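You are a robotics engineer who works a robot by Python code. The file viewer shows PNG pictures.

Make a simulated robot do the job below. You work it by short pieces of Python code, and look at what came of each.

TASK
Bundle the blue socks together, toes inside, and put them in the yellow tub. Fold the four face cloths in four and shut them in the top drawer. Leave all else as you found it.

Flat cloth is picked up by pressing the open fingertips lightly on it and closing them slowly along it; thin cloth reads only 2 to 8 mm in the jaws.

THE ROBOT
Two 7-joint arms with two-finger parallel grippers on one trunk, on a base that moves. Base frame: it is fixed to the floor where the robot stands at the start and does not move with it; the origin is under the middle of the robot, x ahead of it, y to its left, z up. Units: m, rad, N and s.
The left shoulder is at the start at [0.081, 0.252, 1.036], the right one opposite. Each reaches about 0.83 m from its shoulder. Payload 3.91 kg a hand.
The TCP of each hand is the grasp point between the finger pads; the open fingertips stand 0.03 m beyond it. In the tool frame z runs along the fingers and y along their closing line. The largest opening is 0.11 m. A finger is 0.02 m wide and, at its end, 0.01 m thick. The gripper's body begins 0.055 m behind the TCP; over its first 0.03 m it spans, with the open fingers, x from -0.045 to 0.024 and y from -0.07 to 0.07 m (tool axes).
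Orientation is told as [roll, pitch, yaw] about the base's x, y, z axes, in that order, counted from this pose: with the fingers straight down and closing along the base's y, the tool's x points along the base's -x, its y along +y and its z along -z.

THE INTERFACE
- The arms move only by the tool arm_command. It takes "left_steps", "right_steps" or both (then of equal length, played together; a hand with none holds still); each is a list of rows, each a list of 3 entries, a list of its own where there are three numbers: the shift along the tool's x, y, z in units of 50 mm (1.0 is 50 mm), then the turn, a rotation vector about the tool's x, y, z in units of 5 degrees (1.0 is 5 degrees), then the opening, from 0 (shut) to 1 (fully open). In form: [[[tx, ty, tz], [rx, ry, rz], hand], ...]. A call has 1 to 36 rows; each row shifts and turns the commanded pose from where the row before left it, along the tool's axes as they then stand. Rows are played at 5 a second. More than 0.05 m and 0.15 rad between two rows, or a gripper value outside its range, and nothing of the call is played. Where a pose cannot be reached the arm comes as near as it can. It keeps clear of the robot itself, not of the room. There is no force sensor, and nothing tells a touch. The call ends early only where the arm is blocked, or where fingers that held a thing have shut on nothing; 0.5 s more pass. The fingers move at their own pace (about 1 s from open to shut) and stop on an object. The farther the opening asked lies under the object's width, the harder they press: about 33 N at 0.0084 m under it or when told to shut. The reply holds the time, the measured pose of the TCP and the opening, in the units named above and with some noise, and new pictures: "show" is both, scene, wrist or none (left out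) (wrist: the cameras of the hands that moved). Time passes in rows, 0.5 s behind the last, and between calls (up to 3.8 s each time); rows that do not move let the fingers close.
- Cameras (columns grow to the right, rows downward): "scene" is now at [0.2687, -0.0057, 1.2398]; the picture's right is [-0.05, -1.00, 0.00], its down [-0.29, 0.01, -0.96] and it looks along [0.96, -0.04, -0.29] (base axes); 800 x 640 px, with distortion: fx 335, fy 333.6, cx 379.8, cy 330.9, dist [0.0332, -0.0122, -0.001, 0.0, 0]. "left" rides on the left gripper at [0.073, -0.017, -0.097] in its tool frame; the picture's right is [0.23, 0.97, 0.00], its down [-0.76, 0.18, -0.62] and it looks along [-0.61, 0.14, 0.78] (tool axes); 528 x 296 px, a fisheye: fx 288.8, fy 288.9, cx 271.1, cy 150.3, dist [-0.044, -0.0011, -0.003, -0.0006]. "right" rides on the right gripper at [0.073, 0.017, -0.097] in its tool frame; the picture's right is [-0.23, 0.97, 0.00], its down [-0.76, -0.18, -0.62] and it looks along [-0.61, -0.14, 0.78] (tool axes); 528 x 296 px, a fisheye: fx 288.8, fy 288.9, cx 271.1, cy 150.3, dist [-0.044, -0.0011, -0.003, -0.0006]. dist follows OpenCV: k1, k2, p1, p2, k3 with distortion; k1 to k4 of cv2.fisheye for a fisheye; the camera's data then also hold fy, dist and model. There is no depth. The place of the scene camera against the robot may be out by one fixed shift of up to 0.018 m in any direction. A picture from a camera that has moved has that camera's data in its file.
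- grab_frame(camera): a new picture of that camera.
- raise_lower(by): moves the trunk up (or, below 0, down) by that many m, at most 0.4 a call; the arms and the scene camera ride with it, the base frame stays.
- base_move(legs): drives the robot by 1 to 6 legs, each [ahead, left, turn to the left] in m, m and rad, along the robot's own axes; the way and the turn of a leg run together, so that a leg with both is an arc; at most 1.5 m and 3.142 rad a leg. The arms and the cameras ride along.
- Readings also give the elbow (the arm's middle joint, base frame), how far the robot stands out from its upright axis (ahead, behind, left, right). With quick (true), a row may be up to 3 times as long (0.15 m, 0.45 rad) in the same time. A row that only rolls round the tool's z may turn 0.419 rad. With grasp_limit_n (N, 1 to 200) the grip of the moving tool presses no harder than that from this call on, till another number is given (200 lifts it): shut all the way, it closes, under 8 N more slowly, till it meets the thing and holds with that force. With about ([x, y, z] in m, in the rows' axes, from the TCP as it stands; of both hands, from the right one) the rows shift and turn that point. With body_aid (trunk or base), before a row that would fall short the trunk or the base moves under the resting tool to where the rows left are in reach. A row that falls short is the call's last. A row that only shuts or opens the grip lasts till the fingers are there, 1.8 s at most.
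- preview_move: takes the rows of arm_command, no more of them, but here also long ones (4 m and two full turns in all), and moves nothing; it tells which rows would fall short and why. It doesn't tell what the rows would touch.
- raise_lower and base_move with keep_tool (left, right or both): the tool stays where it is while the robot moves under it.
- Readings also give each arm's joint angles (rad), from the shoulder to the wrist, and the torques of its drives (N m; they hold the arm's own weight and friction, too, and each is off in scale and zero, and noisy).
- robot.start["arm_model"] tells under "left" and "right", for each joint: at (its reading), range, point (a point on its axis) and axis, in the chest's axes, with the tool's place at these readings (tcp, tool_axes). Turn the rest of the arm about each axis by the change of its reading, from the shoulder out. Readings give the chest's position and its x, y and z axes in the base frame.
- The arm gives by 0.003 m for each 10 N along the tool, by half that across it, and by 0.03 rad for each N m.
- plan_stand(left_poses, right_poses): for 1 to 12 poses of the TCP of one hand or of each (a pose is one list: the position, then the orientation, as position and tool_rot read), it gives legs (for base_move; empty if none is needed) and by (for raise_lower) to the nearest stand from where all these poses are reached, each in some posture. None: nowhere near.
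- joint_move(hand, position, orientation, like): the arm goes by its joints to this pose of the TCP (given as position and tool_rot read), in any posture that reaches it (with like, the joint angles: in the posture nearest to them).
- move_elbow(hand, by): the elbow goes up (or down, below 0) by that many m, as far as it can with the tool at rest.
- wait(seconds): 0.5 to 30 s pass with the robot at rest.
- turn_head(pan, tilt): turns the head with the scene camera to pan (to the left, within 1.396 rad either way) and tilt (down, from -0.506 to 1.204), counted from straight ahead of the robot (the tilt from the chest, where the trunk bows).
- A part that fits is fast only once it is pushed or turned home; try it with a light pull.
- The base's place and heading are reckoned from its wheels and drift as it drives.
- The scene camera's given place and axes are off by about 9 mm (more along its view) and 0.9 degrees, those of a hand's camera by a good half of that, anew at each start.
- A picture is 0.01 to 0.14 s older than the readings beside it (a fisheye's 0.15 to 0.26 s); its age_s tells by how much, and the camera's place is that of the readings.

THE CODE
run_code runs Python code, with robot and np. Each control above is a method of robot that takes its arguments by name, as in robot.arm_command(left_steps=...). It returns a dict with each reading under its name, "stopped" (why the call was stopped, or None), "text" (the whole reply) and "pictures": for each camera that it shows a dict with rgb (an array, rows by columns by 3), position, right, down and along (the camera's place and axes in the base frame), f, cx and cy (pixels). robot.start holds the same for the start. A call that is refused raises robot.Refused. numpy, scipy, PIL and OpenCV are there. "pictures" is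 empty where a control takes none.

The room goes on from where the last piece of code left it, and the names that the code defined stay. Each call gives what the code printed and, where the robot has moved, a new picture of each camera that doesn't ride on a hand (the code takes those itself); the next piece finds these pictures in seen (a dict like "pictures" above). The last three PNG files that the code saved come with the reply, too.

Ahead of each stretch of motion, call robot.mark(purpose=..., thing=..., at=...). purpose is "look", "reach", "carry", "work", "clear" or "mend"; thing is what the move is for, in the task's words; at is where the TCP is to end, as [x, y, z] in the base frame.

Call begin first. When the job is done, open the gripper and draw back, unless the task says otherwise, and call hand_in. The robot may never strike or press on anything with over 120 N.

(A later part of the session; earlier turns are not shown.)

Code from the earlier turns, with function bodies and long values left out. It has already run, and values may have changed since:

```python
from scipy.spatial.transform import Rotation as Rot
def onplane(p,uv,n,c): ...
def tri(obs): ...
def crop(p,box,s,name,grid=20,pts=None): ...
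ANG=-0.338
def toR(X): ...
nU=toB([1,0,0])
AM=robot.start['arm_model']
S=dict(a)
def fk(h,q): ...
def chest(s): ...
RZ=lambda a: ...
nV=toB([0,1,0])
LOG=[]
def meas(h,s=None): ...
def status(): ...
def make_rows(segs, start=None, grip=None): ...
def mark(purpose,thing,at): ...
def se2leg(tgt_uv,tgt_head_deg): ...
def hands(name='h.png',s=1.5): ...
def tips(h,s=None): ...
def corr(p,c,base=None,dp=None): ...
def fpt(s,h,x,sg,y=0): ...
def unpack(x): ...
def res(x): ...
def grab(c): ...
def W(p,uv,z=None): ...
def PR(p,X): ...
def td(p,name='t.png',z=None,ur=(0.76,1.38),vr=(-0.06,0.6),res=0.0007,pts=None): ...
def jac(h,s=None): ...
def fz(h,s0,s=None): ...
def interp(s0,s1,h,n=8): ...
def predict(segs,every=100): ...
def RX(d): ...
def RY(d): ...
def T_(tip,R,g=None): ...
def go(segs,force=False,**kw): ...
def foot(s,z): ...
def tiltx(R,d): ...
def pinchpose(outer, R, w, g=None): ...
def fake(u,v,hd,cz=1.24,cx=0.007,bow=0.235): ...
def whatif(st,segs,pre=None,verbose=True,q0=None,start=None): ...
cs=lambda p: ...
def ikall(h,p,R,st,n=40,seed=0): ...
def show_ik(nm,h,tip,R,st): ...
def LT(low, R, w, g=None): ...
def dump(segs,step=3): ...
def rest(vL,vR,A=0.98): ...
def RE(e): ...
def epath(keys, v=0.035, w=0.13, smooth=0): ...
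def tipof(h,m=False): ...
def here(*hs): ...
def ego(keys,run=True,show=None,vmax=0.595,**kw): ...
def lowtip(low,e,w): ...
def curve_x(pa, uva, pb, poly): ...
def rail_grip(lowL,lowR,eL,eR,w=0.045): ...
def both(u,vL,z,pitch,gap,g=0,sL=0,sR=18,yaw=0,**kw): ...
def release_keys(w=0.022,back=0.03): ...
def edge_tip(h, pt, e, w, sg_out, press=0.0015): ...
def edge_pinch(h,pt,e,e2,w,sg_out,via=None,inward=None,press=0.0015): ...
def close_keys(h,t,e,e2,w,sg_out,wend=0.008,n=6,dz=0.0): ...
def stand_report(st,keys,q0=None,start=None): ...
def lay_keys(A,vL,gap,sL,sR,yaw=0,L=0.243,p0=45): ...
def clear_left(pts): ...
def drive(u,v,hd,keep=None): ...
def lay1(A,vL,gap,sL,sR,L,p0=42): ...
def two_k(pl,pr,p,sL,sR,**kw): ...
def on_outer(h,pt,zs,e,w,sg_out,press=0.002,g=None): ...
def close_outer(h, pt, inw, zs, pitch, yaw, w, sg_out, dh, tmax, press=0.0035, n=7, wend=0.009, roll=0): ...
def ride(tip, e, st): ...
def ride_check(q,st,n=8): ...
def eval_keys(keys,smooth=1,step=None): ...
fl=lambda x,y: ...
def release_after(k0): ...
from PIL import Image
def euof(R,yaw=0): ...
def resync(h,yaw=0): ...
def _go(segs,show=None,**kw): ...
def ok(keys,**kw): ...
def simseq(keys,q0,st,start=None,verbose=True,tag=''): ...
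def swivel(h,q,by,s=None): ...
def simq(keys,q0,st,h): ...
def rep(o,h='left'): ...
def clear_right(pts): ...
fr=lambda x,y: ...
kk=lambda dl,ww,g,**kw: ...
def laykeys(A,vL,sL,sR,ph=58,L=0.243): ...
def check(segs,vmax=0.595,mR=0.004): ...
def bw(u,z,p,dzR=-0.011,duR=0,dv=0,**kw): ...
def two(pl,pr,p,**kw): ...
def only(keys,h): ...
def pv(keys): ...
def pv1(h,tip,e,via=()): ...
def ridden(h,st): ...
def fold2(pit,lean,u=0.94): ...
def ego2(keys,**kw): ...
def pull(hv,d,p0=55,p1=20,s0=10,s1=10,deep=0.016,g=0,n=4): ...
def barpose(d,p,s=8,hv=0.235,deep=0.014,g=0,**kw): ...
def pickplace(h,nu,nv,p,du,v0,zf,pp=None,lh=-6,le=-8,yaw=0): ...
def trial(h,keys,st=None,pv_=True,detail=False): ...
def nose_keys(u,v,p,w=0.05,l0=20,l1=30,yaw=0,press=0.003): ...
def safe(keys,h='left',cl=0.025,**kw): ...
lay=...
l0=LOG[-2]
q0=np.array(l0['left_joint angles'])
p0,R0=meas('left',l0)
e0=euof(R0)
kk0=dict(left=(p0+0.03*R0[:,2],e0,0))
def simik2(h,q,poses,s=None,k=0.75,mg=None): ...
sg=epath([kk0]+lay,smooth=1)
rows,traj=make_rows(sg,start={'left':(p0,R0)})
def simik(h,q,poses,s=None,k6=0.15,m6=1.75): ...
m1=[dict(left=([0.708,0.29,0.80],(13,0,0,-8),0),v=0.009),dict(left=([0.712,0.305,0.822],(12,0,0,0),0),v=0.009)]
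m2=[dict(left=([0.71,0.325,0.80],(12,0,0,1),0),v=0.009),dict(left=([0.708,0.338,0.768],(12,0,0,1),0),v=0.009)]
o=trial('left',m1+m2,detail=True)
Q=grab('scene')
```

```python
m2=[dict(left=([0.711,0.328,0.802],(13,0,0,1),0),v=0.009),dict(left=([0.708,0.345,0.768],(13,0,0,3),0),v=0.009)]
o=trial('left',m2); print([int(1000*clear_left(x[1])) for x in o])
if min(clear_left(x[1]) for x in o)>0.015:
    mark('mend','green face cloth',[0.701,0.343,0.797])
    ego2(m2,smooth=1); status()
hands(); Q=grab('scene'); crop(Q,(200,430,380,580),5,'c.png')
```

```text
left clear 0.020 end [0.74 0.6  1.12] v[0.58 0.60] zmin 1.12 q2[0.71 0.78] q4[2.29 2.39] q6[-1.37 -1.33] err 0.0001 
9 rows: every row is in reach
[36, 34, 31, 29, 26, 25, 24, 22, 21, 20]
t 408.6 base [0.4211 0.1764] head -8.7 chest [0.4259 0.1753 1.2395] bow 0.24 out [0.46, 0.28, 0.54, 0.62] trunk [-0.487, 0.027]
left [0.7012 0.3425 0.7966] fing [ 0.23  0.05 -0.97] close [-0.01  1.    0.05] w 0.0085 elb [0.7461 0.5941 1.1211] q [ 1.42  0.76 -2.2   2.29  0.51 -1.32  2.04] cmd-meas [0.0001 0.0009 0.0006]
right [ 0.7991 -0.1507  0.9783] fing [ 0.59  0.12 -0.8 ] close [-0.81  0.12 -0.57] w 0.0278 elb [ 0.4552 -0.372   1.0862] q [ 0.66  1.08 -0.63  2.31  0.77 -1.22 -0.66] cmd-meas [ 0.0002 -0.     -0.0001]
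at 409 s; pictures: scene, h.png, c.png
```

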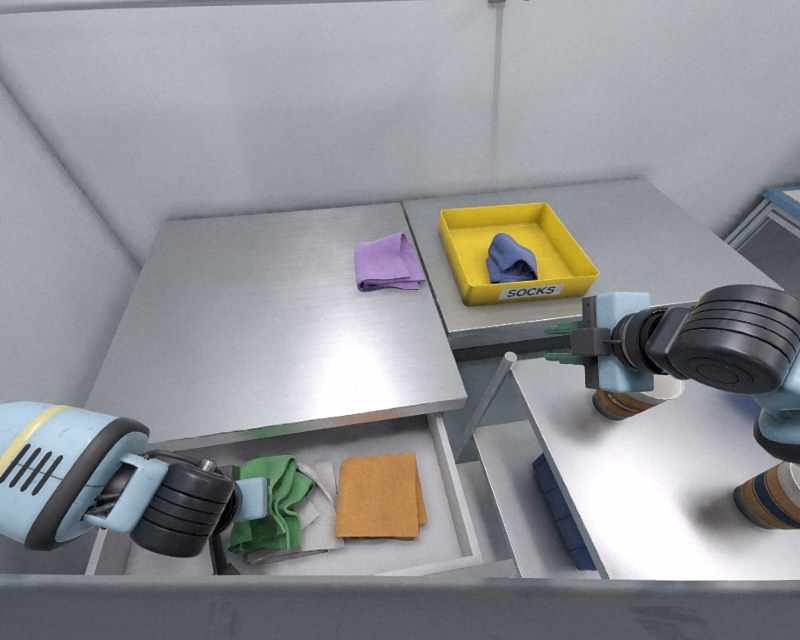

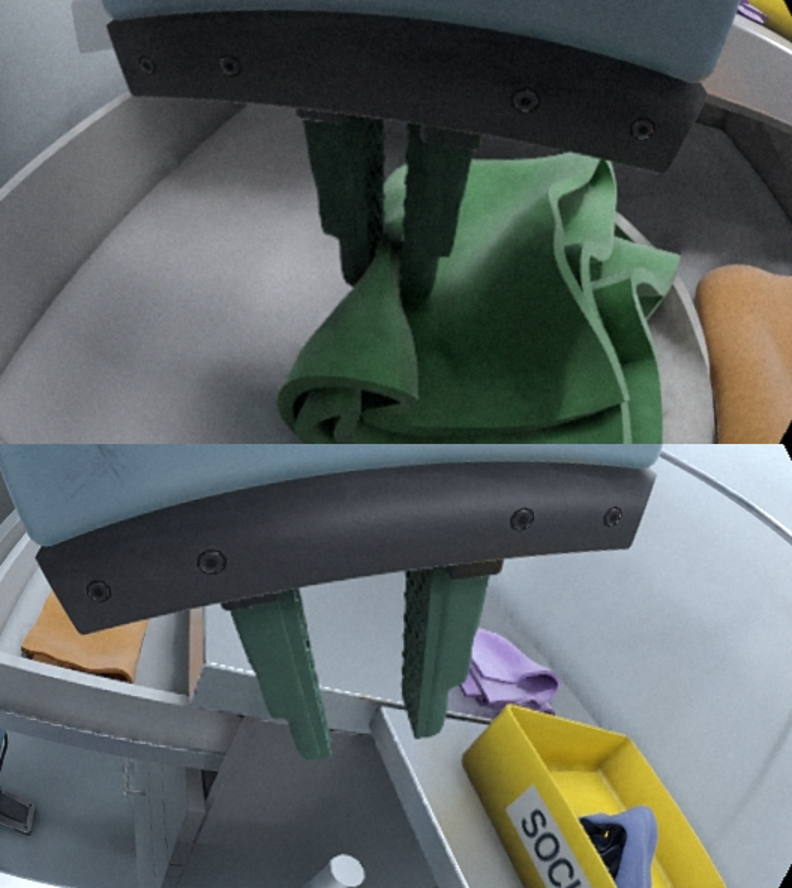

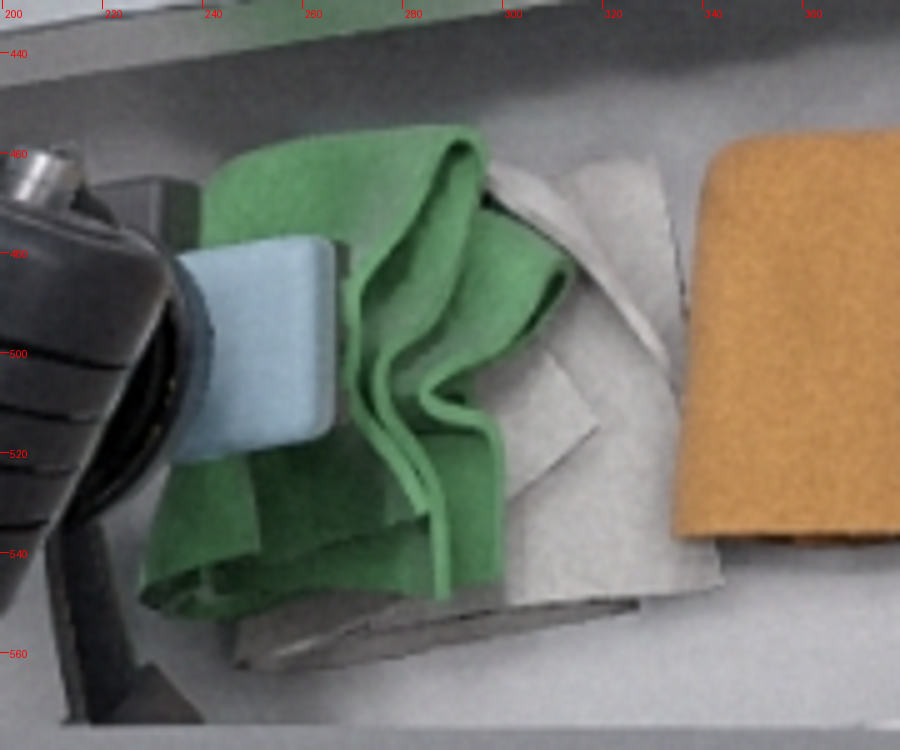

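```python
m3=[dict(left=([0.708,0.315,0.80],(13,0,0,1),0),v=0.011),dict(left=([0.706,0.265,0.828],(12,0,0,-3),0),v=0.012),dict(left=([0.703,0.215,0.86],(11,0,0,-6),0),v=0.013),dict(left=([0.70,0.175,0.905],(12,0,0,-8),0),v=0.014),dict(left=([0.698,0.10,0.915],(15,0,0,-14),0),v=0.016)]
o=trial('left',m3); print([int(1000*clear_left(x[1])) for x in o])
if min(clear_left(x[1]) for x in o)>0.015 and max(x[0][3] for x in o)<2.43:
    mark('mend','green face cloth',[0.69,0.107,0.943])
    ego2(m3,smooth=1); status()
hands(); Q=grab('scene'); crop(Q,(230,430,470,580),4,'c.png')
```

```text
left clear 0.023 end [0.8  0.42 1.14] v[0.42 0.60] zmin 1.12 q2[0.22 0.77] q4[2.25 2.37] q6[-1.52 -1.32] err 0.0002 
24 rows: every row is in reach
[22, 23, 25, 27, 30, 34, 37, 41, 44, 48, 52, 56, 58, 59, 60, 60, 60, 60, 60, 60, 60, 60, 60, 60, 60]
t 413.9 base [0.4211 0.1764] head -8.7 chest [0.4262 0.1752 1.2392] bow 0.24 out [0.46, 0.28, 0.37, 0.62] trunk [-0.487, 0.027]
left [0.6908 0.1069 0.9426] fing [ 0.25 -0.24 -0.94] close [ 0.07  0.97 -0.23] w 0.0085 elb [0.8054 0.4134 1.1451] q [ 1.56  0.21 -1.78  2.25  0.85 -1.49  2.21] cmd-meas [-0.0004  0.0003  0.0005]
right [ 0.7992 -0.1507  0.9783] fing [ 0.59  0.12 -0.8 ] close [-0.81  0.12 -0.57] w 0.0278 elb [ 0.4552 -0.372   1.0862] q [ 0.66  1.08 -0.63  2.31  0.77 -1.22 -0.66] cmd-meas [ 0.0001  0.     -0.0001]
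at 415 s; pictures: scene, h.png, c.png
```

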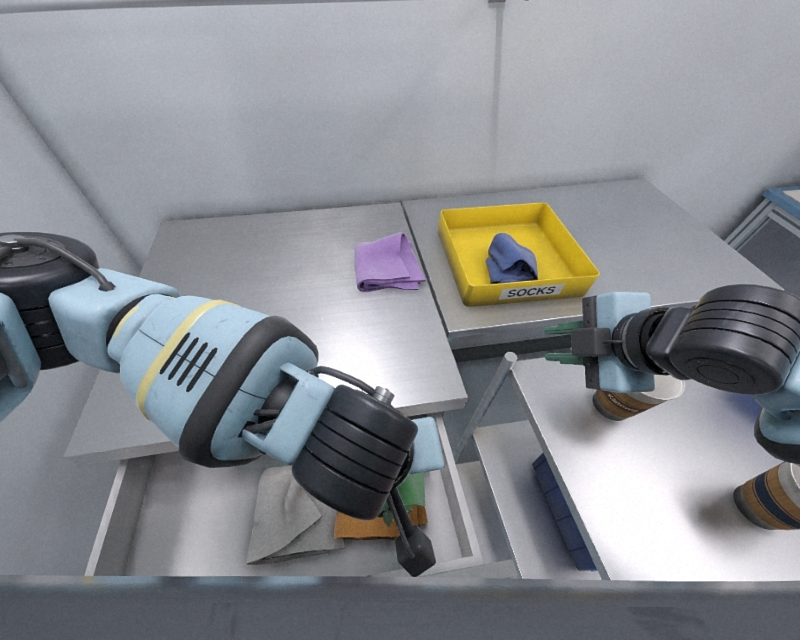

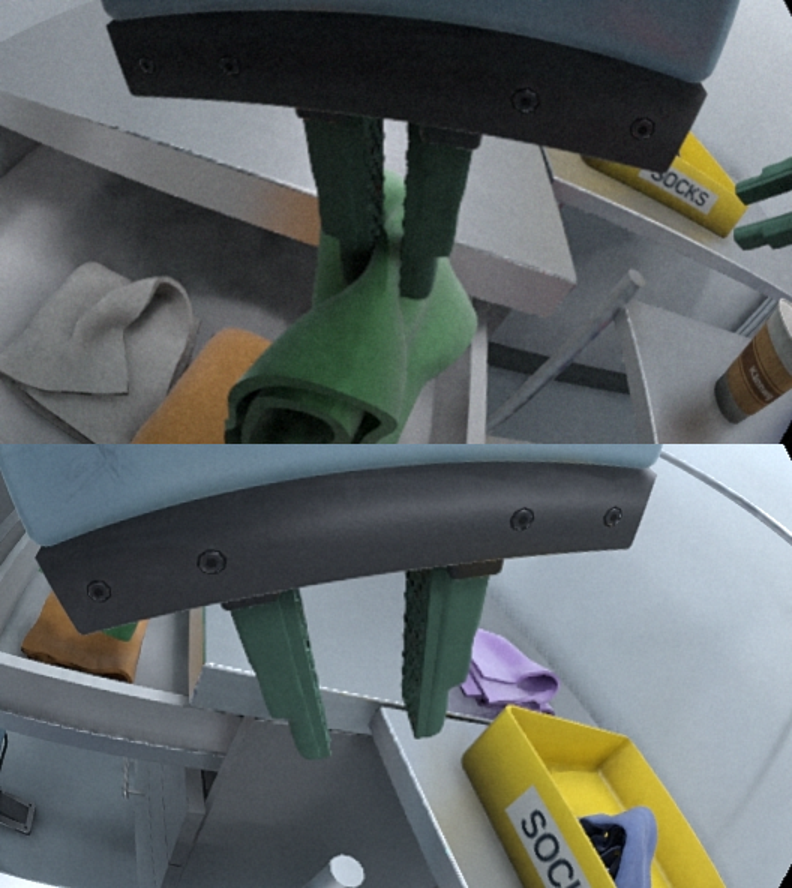

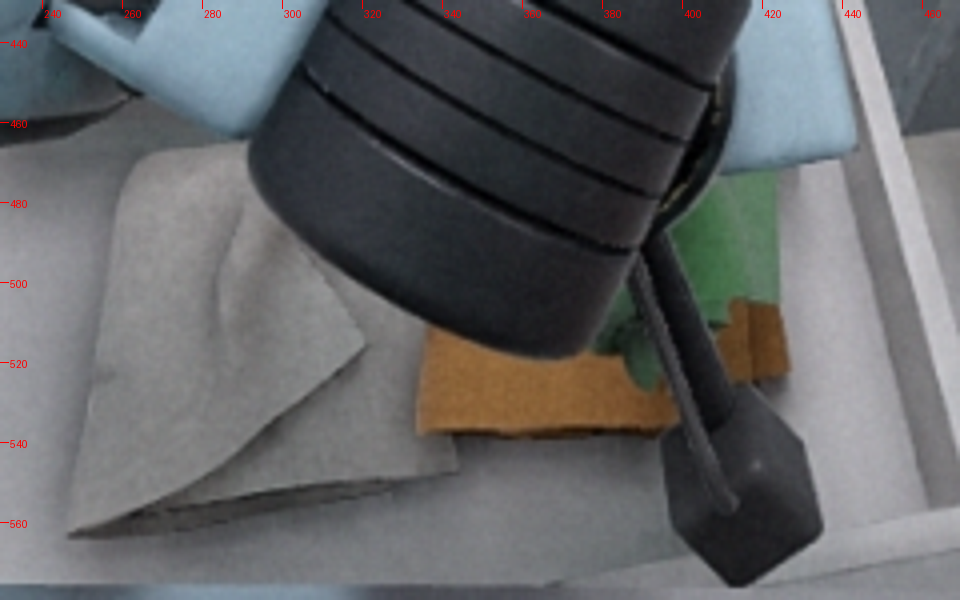

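```python
l1=[dict(left=([0.696,0.068,0.875],(17,0,0,-18),0),v=0.012),dict(left=([0.696,0.068,0.851],(18,0,0,-20),0),v=0.009),dict(left=([0.696,0.098,0.838],(18,0,0,-21),0),v=0.009),dict(left=([0.696,0.122,0.813],(18,0,0,-22),0),v=0.009)]
if safe(l1,smooth=1):
    mark('carry','green face cloth',[0.688,0.175,0.793])
    ego(l1,smooth=1,vmax=0.6); status()
hands(); Q=grab('scene'); crop(Q,(300,430,470,580),5,'c.png')
```

```text
16 clear 0.059 end [0.78 0.46 1.09] v[0.40 0.46] zmin 1.09 q2[0.16 0.34] q4[2.13 2.23] q6[-1.47 -1.24] err 0.0002
16 rows: every row is in reach
t 419.3 base [0.4212 0.1765] head -8.7 chest [0.4262 0.1753 1.2392] bow 0.24 out [0.46, 0.28, 0.41, 0.62] trunk [-0.487, 0.027]
left [0.6875 0.1338 0.8392] fing [ 0.29 -0.38 -0.88] close [ 0.12  0.93 -0.36] w 0.0085 elb [0.7806 0.4629 1.0872] q [ 1.38  0.34 -2.03  2.19  0.38 -1.24  2.25] cmd-meas [-0.0001 -0.0005  0.0003]
right [ 0.7992 -0.1506  0.9784] fing [ 0.59  0.12 -0.8 ] close [-0.81  0.12 -0.57] w 0.0278 elb [ 0.4552 -0.372   1.0862] q [ 0.66  1.08 -0.63  2.31  0.77 -1.22 -0.66] cmd-meas [ 0.0001 -0.0001 -0.0002]
at 419 s; pictures: scene, h.png, c.png
```

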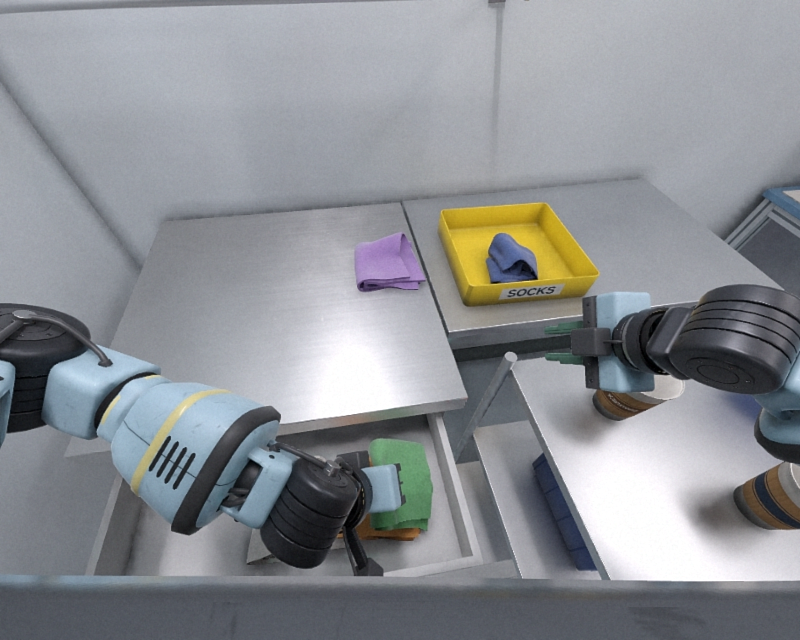

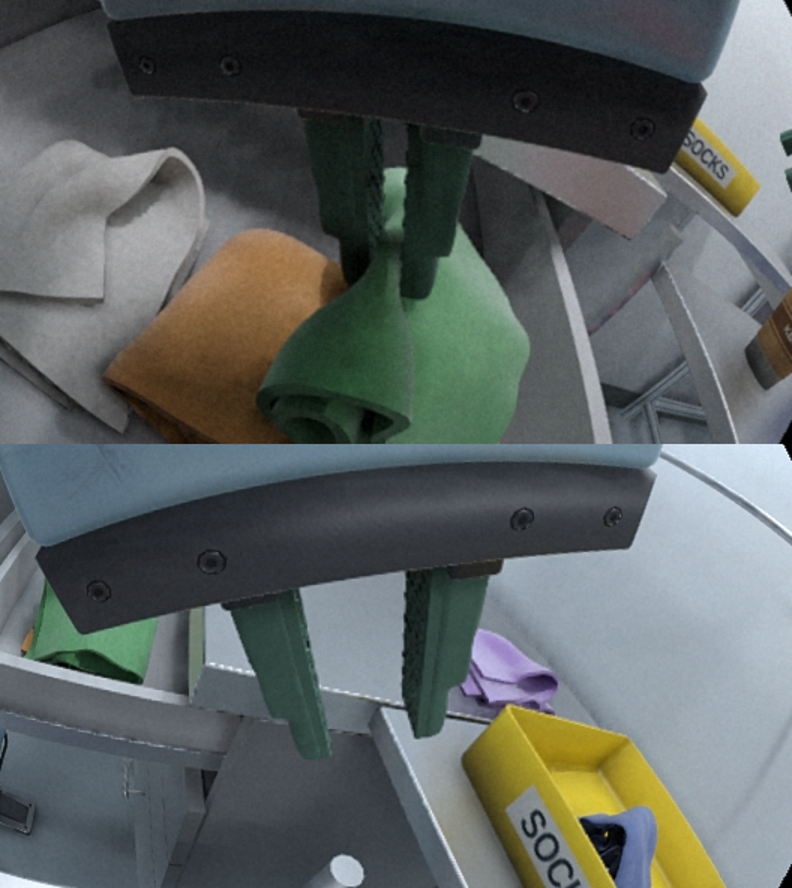

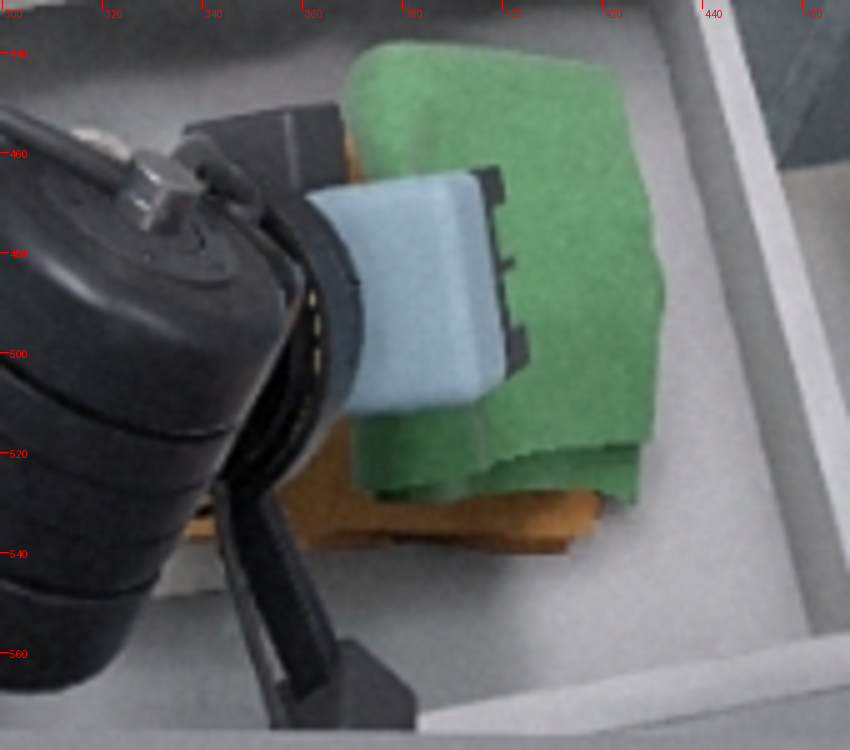

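```python
l2=[dict(left=([0.696,0.136,0.792],(18,0,0,-25),0),v=0.008),dict(left=([0.696,0.144,0.769],(18,0,0,-28),0),v=0.008)]
if safe(l2,smooth=1):
    ego(l2,smooth=1,vmax=0.6); status()
PL,PRr=hands(); Q=grab('scene'); crop(Q,(300,430,470,580),5,'c.png')
Image.fromarray(PRr['rgb'][::-1,::-1]).crop((0,60,130,180)).resize((780,720),Image.BICUBIC).save('r.png')
```

```text
8 clear 0.058 end [0.76 0.51 1.07] v[0.47 0.51] zmin 1.07 q2[0.36 0.46] q4[2.13 2.19] q6[-1.22 -1.03] err 0.0001
8 rows: every row is in reach
t 421.3 base [0.4211 0.1764] head -8.7 chest [0.4265 0.1752 1.2389] bow 0.24 out [0.46, 0.28, 0.45, 0.62] trunk [-0.487, 0.027]
left [0.688  0.1579 0.7947] fing [ 0.27 -0.47 -0.84] close [ 0.14  0.88 -0.45] w 0.0085 elb [0.7614 0.5061 1.0669] q [ 1.29  0.46 -2.1   2.13  0.16 -1.03  2.25] cmd-meas [-0.0002  0.0002 -0.0005]
right [ 0.7991 -0.1507  0.9783] fing [ 0.59  0.12 -0.8 ] close [-0.81  0.12 -0.57] w 0.0278 elb [ 0.4552 -0.372   1.0862] q [ 0.66  1.08 -0.63  2.31  0.77 -1.22 -0.66] cmd-meas [ 0.0002 -0.     -0.0001]
at 422 s; pictures: scene, h.png, c.png, r.png
```

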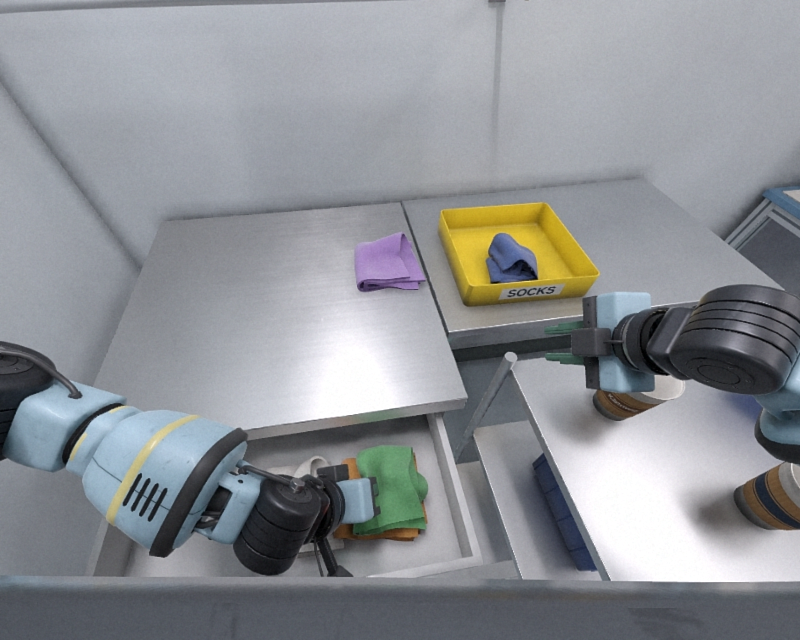

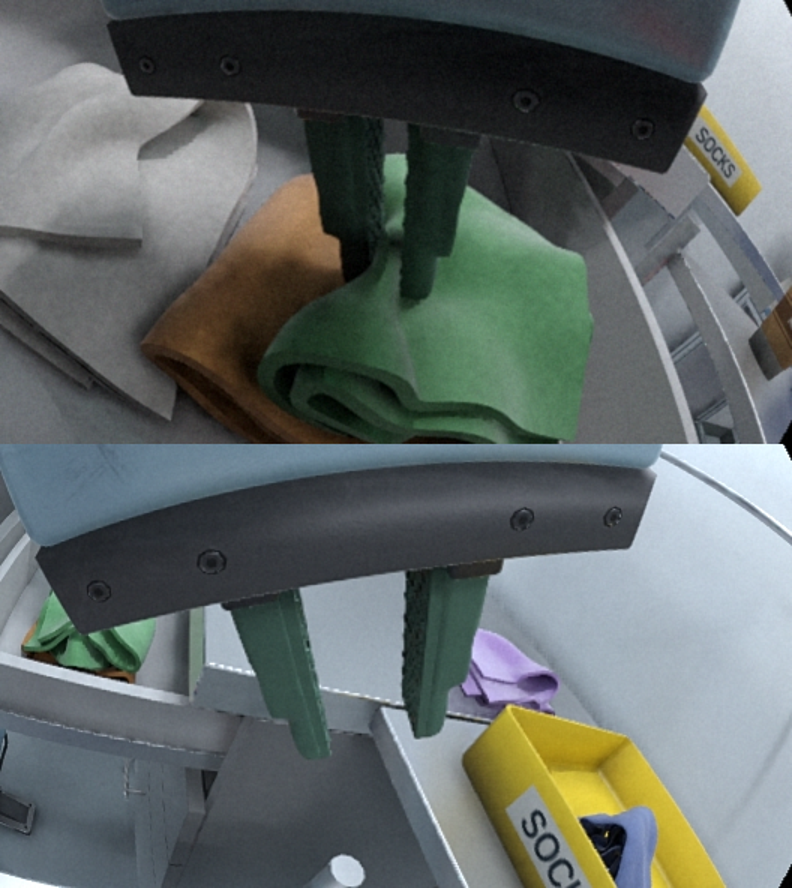

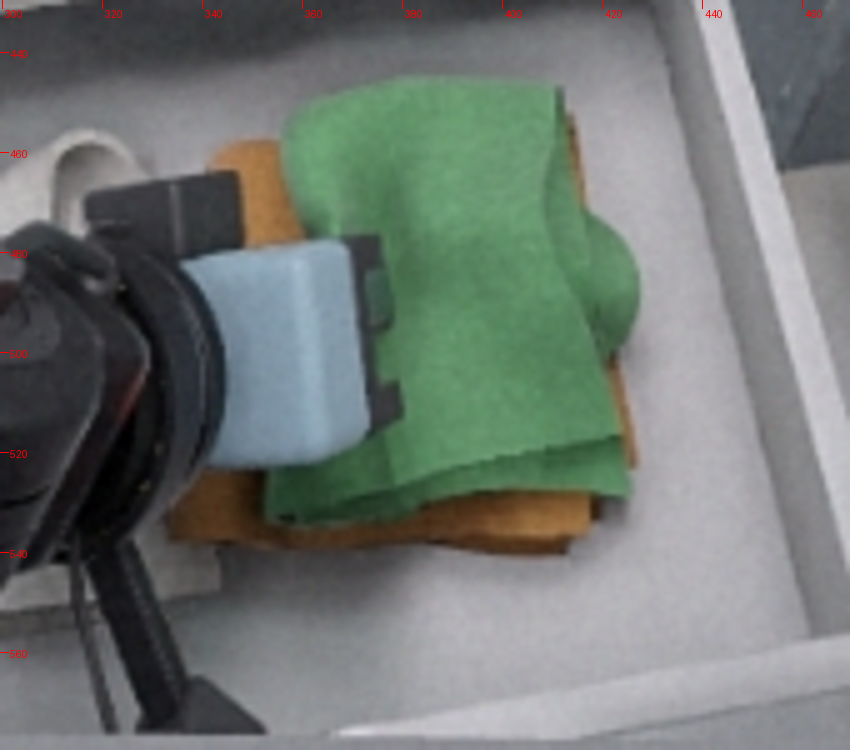

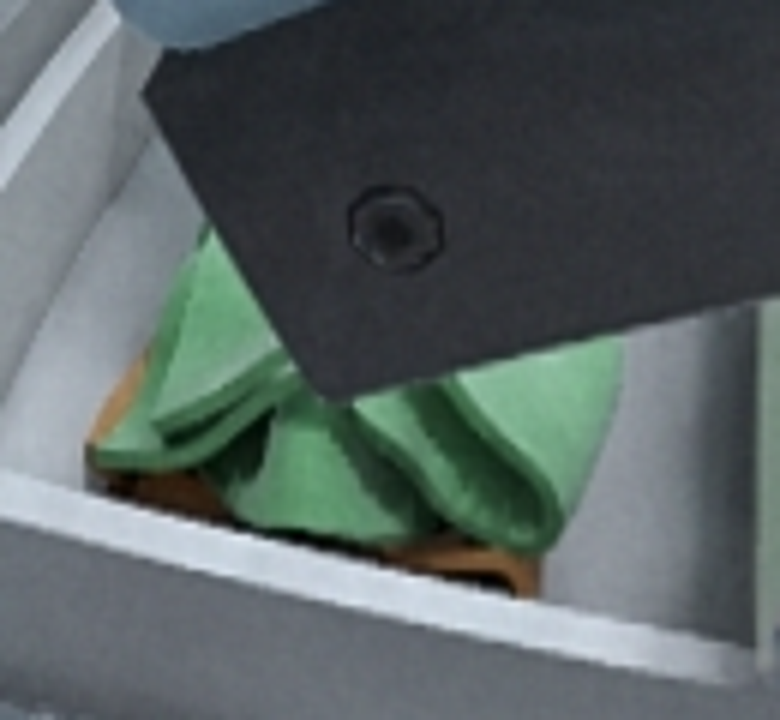

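```python
keys=[dict(left=([0.696,0.125,0.81],(18,0,0,-24),0),v=0.012),dict(left=([0.696,0.09,0.855],(17,0,0,-20),0),v=0.014),dict(left=([0.697,0.09,0.93],(15,0,0,-15),0),v=0.02),dict(left=([0.71,0.11,1.015],(14,0,0,-12),0),v=0.022),dict(left=([0.86,0.20,1.03],(19,0,0,-15),0),v=0.026),dict(left=([0.96,0.25,1.03],(19,0,0,-18),0),v=0.022)]
if safe(keys,smooth=1):
    mark('mend','green face cloth',[0.951,0.259,1.057])
    ego(keys,smooth=1,vmax=0.6); status()
```

```text
31 clear 0.027 end [0.77 0.6  1.22] v[0.41 0.60] zmin 1.07 q2[0.20 0.81] q4[1.90 2.30] q6[-1.57 -1.08] err 0.0000
31 rows: every row is in reach
t 428.2 base [0.4212 0.1766] head -8.7 chest [0.4264 0.1753 1.2393] bow 0.24 out [0.53, 0.28, 0.54, 0.62] trunk [-0.487, 0.027]
left [0.9507 0.2604 1.0563] fing [ 0.31 -0.31 -0.9 ] close [ 0.1   0.95 -0.29] w 0.0083 elb [0.7651 0.6006 1.2169] q [ 1.73  0.81 -1.49  1.91  1.31 -1.2   1.23] cmd-meas [-0.     -0.0011  0.0007]
right [ 0.7992 -0.1506  0.9784] fing [ 0.59  0.12 -0.8 ] close [-0.81  0.12 -0.57] w 0.0278 elb [ 0.4552 -0.372   1.0862] q [ 0.66  1.08 -0.63  2.31  0.77 -1.22 -0.66] cmd-meas [ 0.0001 -0.0001 -0.0002]
at 428 s; pictures: scene
```

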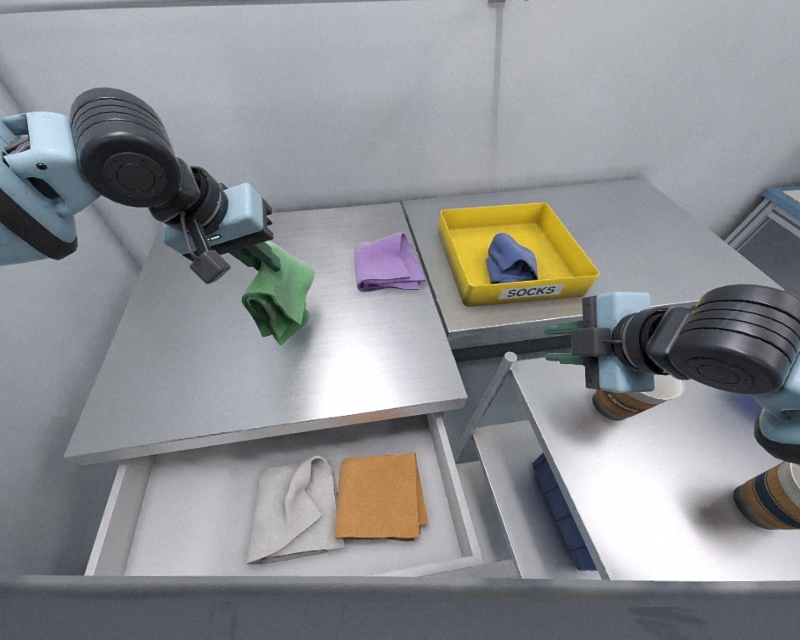

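```python
PL,PRr=hands(); Q=grab('scene'); crop(Q,(220,230,380,370),5,'c.png'); td(Q,ur=(0.56,0.80),vr=(-0.02,0.40),res=0.0004,z=0.742)
```

```text
at 430 s; pictures: h.png, c.png, t.png
```

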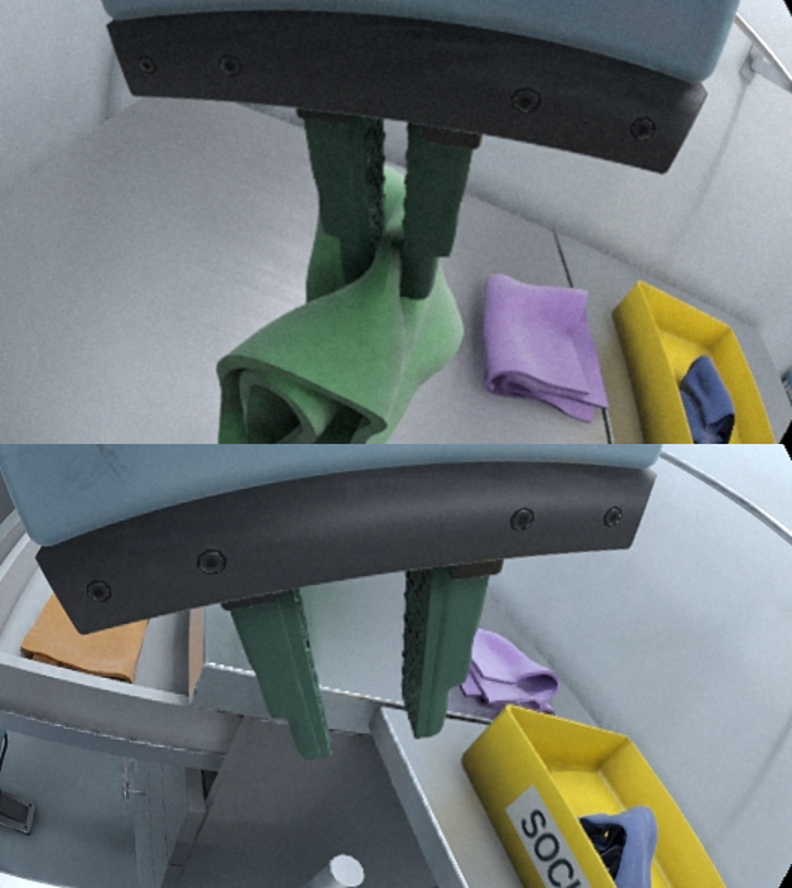

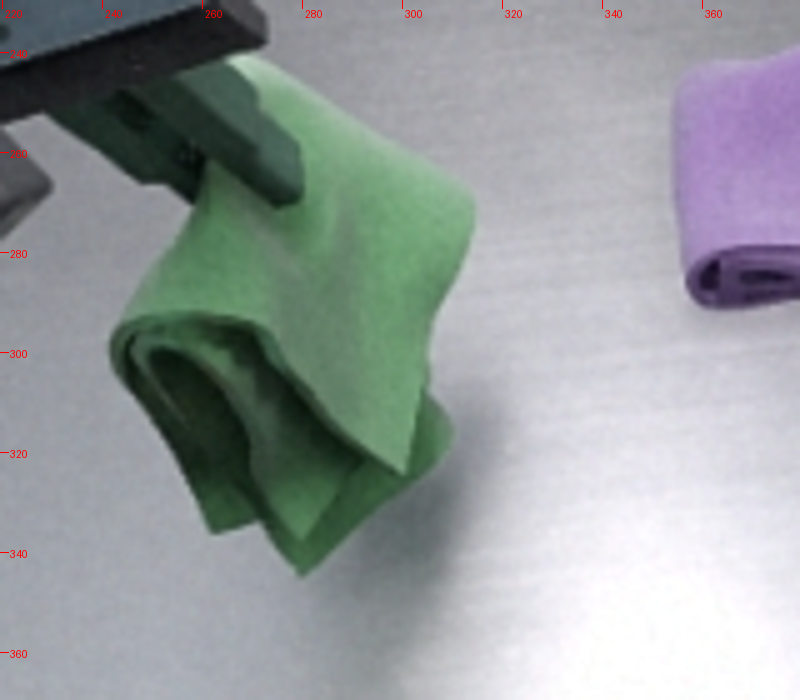

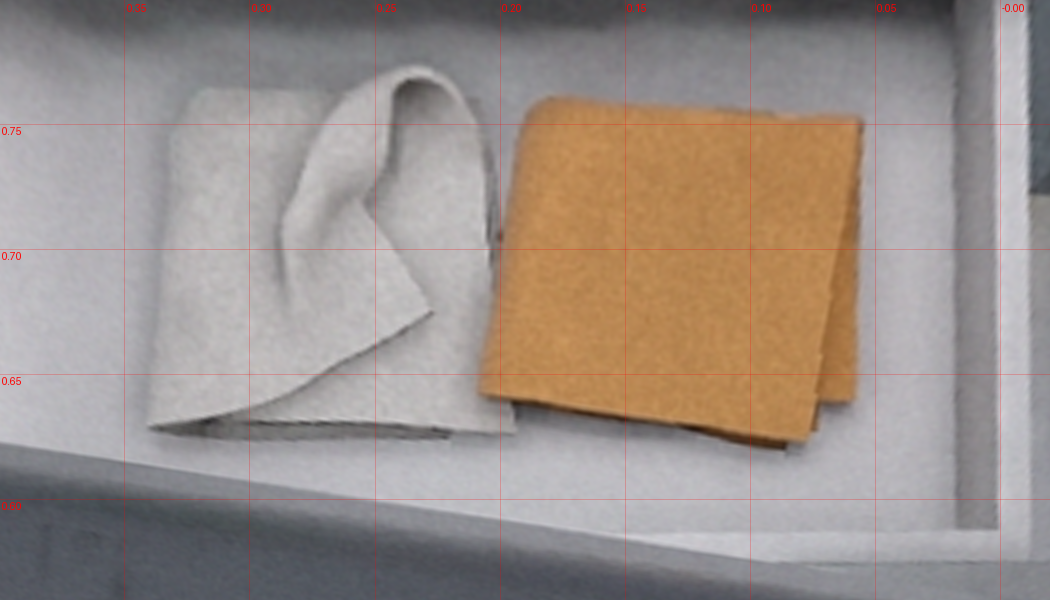

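```python
keys=[dict(left=([0.93,0.10,1.025],(19,0,0,-18),0),v=0.02),dict(left=([0.925,0.095,0.998],(19,0,0,-20),0),v=0.01),dict(left=([0.925,0.135,0.968],(19,0,0,-22),0),v=0.01),dict(left=([0.925,0.185,0.928],(19,0,0,-25),0),v=0.011),dict(left=([0.925,0.222,0.895],(19,0,0,-28),0),v=0.01)]
if safe(keys,smooth=1,cl=0.02):
    mark('mend','green face cloth',[0.916,0.236,0.92])
    ego(keys,smooth=1,vmax=0.602); status()
PL,PRr=hands(); Q=grab('scene'); crop(Q,(250,280,410,410),5,'c.png')
```

```text
27 clear 0.020 end [0.75 0.6  1.15] v[0.47 0.60] zmin 1.15 q2[0.40 0.81] q4[1.76 1.91] q6[-1.26 -0.82] err 0.0002
27 rows: every row is in reach
t 435.9 base [0.4212 0.1766] head -8.7 chest [0.4267 0.1751 1.2387] bow 0.24 out [0.5, 0.28, 0.54, 0.62] trunk [-0.487, 0.027]
left [0.917  0.2368 0.9207] fing [ 0.29 -0.47 -0.83] close [ 0.15  0.88 -0.44] w 0.0083 elb [0.7507 0.6052 1.1509] q [ 1.48  0.82 -1.63  1.91  1.04 -0.81  1.31] cmd-meas [-0.0006 -0.0007 -0.0007]
right [ 0.7991 -0.1507  0.9785] fing [ 0.59  0.12 -0.8 ] close [-0.81  0.12 -0.57] w 0.0278 elb [ 0.4554 -0.3731  1.086 ] q [ 0.66  1.08 -0.63  2.31  0.77 -1.22 -0.66] cmd-meas [ 0.0002  0.0001 -0.0003]
at 436 s; pictures: scene, h.png, c.png
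```

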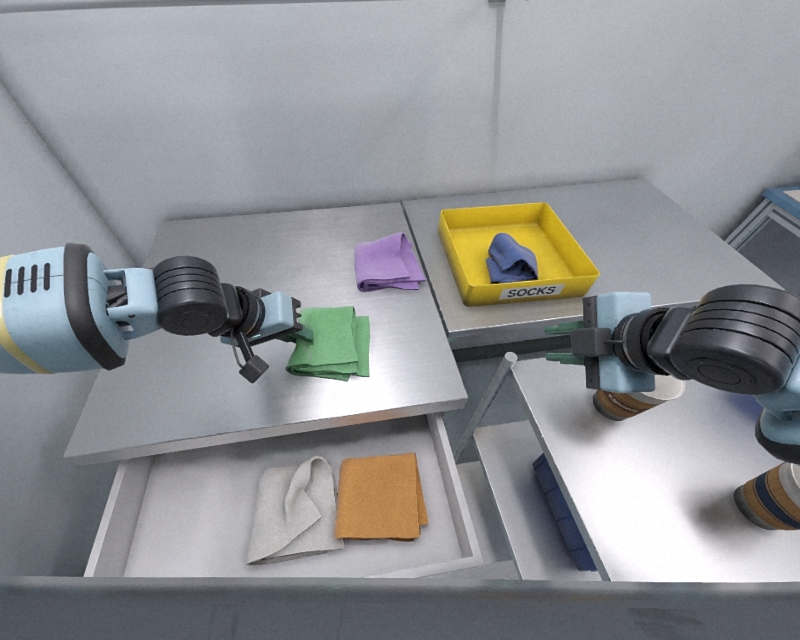

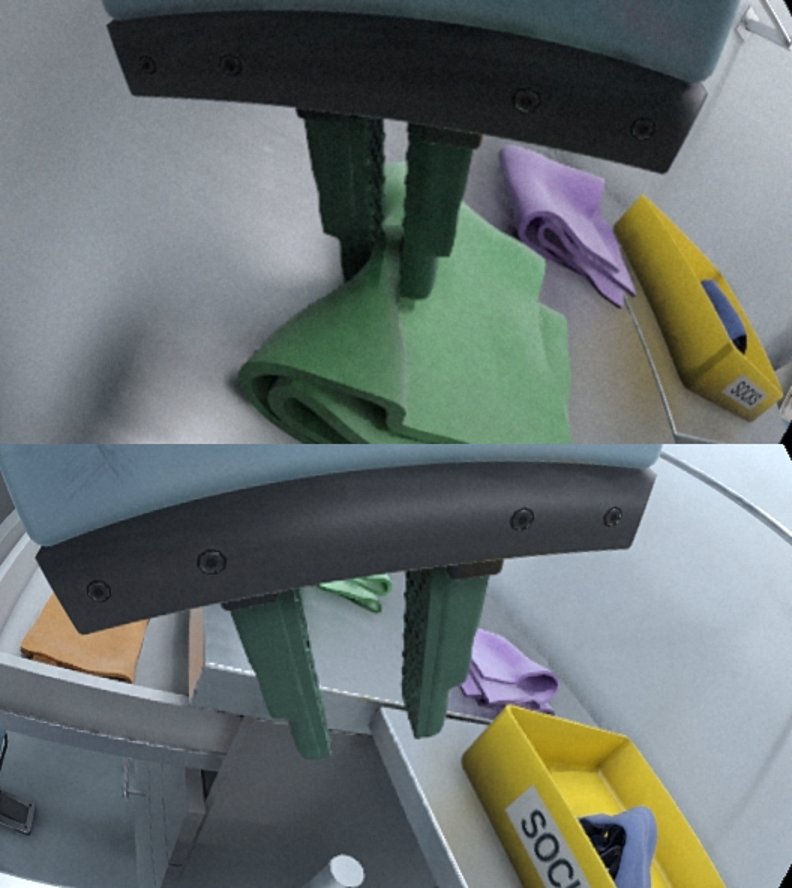

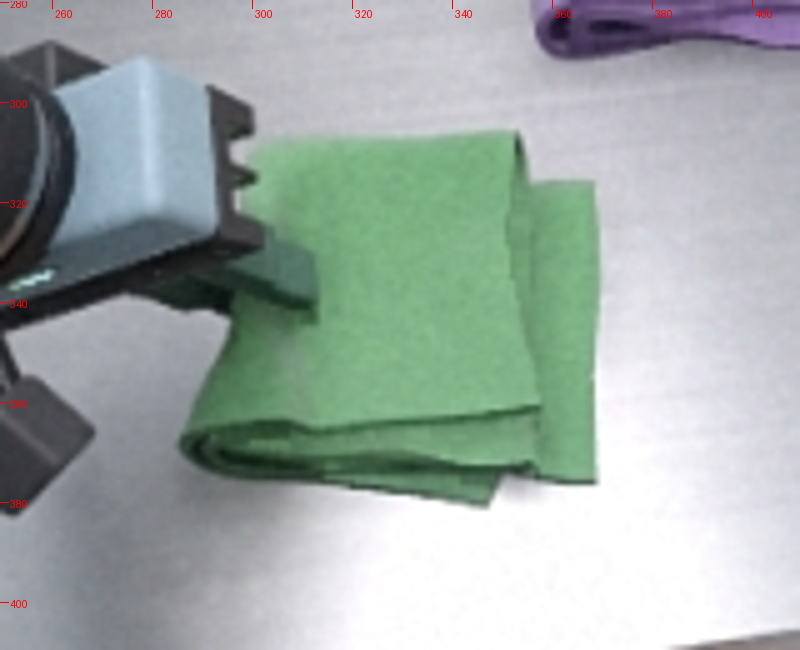

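```python
keys=[dict(left=([0.925,0.235,0.894],(19,0,0,-22),0.34),n=4),dict(left=([0.922,0.248,0.925],(18,0,0,-14),0.42),v=0.012),dict(left=([0.89,0.24,0.96],(15,0,0,-5),0.35),v=0.03),dict(left=([0.74,0.225,0.92],(6,0,0,6),0.27),v=0.035),dict(left=([0.70,0.235,0.80],(4,22,0,8),0.27),v=0.03)]
o=trial('left',keys,pv_=False); print([int(1000*clear_left(x[1])) for x in o],np.round([x[0][6] for x in o][-3:],2))
if safe(keys,cl=0.018):
    mark('clear','green face cloth',[0.88,0.243,0.99])
    ego(keys[:3],vmax=0.602)
    mark('mend','white face cloth',[0.698,0.23,0.83])
    ego(keys[3:],smooth=1,vmax=0.602); status()
PL,PRr=hands(); Q=grab('scene')
```

```text
left clear 0.022 end [0.78 0.49 1.09] v[0.49 0.60] zmin 1.09 q2[0.43 0.82] q4[1.91 2.24] q6[-1.62 -0.81] err 0.0000 
[21, 22, 23, 24, 24, 26, 28, 31, 39, 48, 51, 56, 59, 60, 60, 60, 60, 60, 60, 60] [2.18 2.25 2.31]
19 clear 0.022 end [0.78 0.49 1.09] v[0.49 0.60] zmin 1.09 q2[0.43 0.81] q4[1.91 2.24] q6[-1.63 -0.84] err 0.0001
19 rows: every row is in reach
t 440.6 base [0.4211 0.1765] head -8.7 chest [0.4266 0.1751 1.2389] bow 0.24 out [0.46, 0.28, 0.43, 0.62] trunk [-0.487, 0.027]
left [0.7    0.23   0.8294] fing [ 0.02  0.15 -0.99] close [-0.38  0.91  0.14] w 0.0295 elb [0.7773 0.4905 1.0893] q [ 1.36  0.43 -1.86  2.08  1.01 -1.54  2.31] cmd-meas [-0.0004  0.0003  0.0002]
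right [ 0.7992 -0.1507  0.9787] fing [ 0.59  0.12 -0.8 ] close [-0.81  0.12 -0.57] w 0.0278 elb [ 0.4553 -0.3722  1.0862] q [ 0.66  1.08 -0.63  2.31  0.77 -1.22 -0.66] cmd-meas [ 0.0001  0.     -0.0005]
at 441 s; pictures: scene, h.png
```

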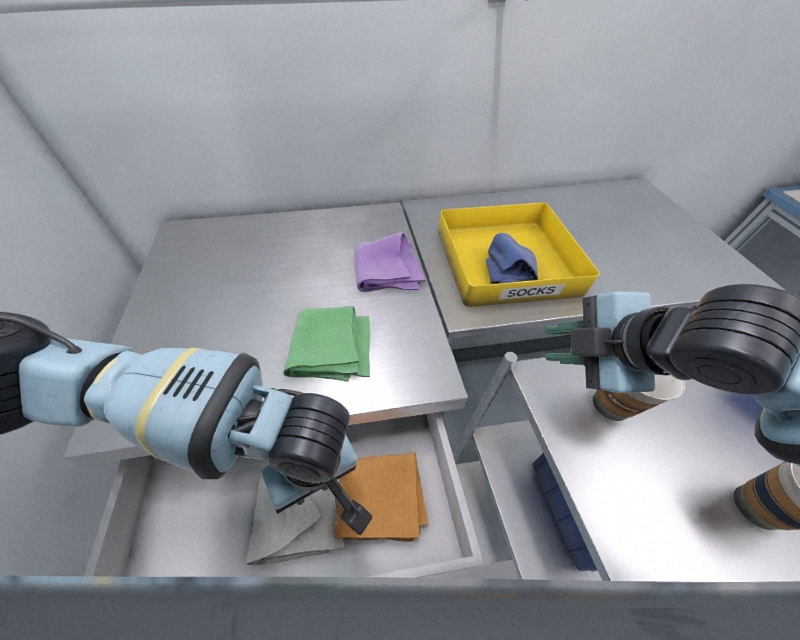

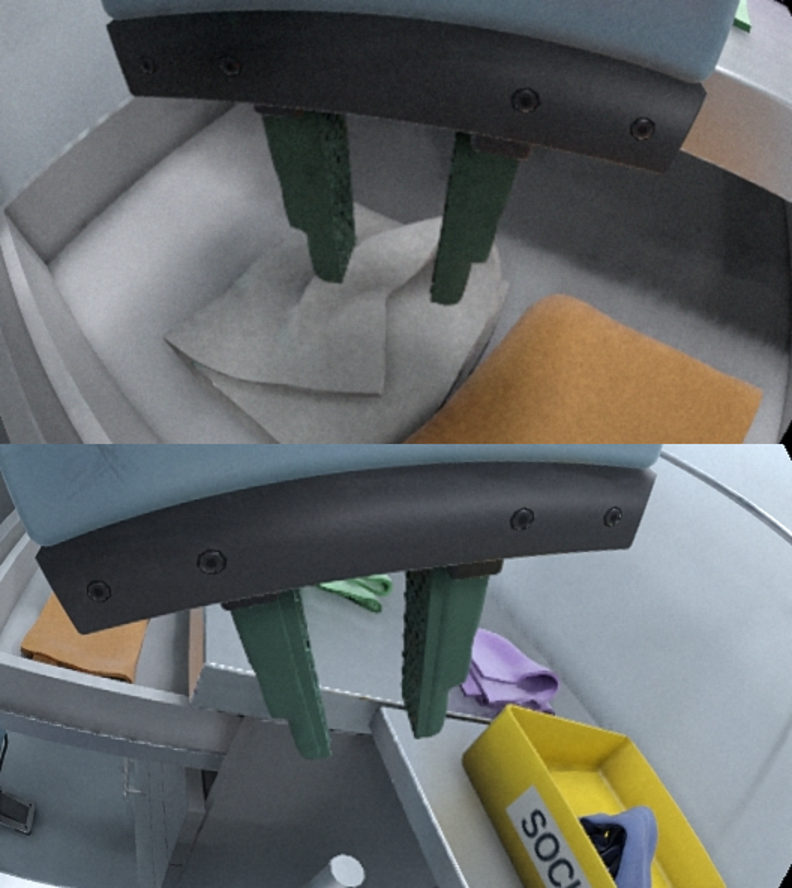

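```python
crop(Q,(240,480,350,570),8,'c.png')
Image.fromarray(PL['rgb'][::-1,::-1]).crop((100,120,360,296)).resize((1040,704),Image.BICUBIC).save('r.png')
for n_,a_,b_ in(('top corner',(383,393),(320.5,516)),('near nose corner',(165,338),(247,564)),('orange far right',(762,391),(414.5,452.5))):
    r=tri([(PL,fl(*a_)),(Q,b_)]); print(n_,toR(r[0]),r[1])
print(W(PL,[fl(383,393),fl(385,340),fl(386,297),fl(300,389),fl(230,376)],0.742))
print('floor corner',toR(onplane(PL,[fl(49,263)],nU,0.59)),toR(onplane(PL,[fl(49,263)],nV,0.524)))
```

```text
top corner [0.6758 0.2285 0.7413] [0.0003, 0.0003]
near nose corner [0.6285 0.3392 0.7444] [0.0004, 0.0004]
orange far right [0.7483 0.0575 0.7551] [0.0002, 0.0002]
[[0.6759 0.2283 0.742 ]
 [0.6982 0.2431 0.742 ]
 [0.7181 0.2568 0.742 ]
 [0.6559 0.2603 0.742 ]
 [0.6391 0.2931 0.742 ]]
floor corner [[0.59   0.4958 0.7414]] [[0.5862 0.524  0.7259]]
at 441 s; pictures: c.png, r.png
```

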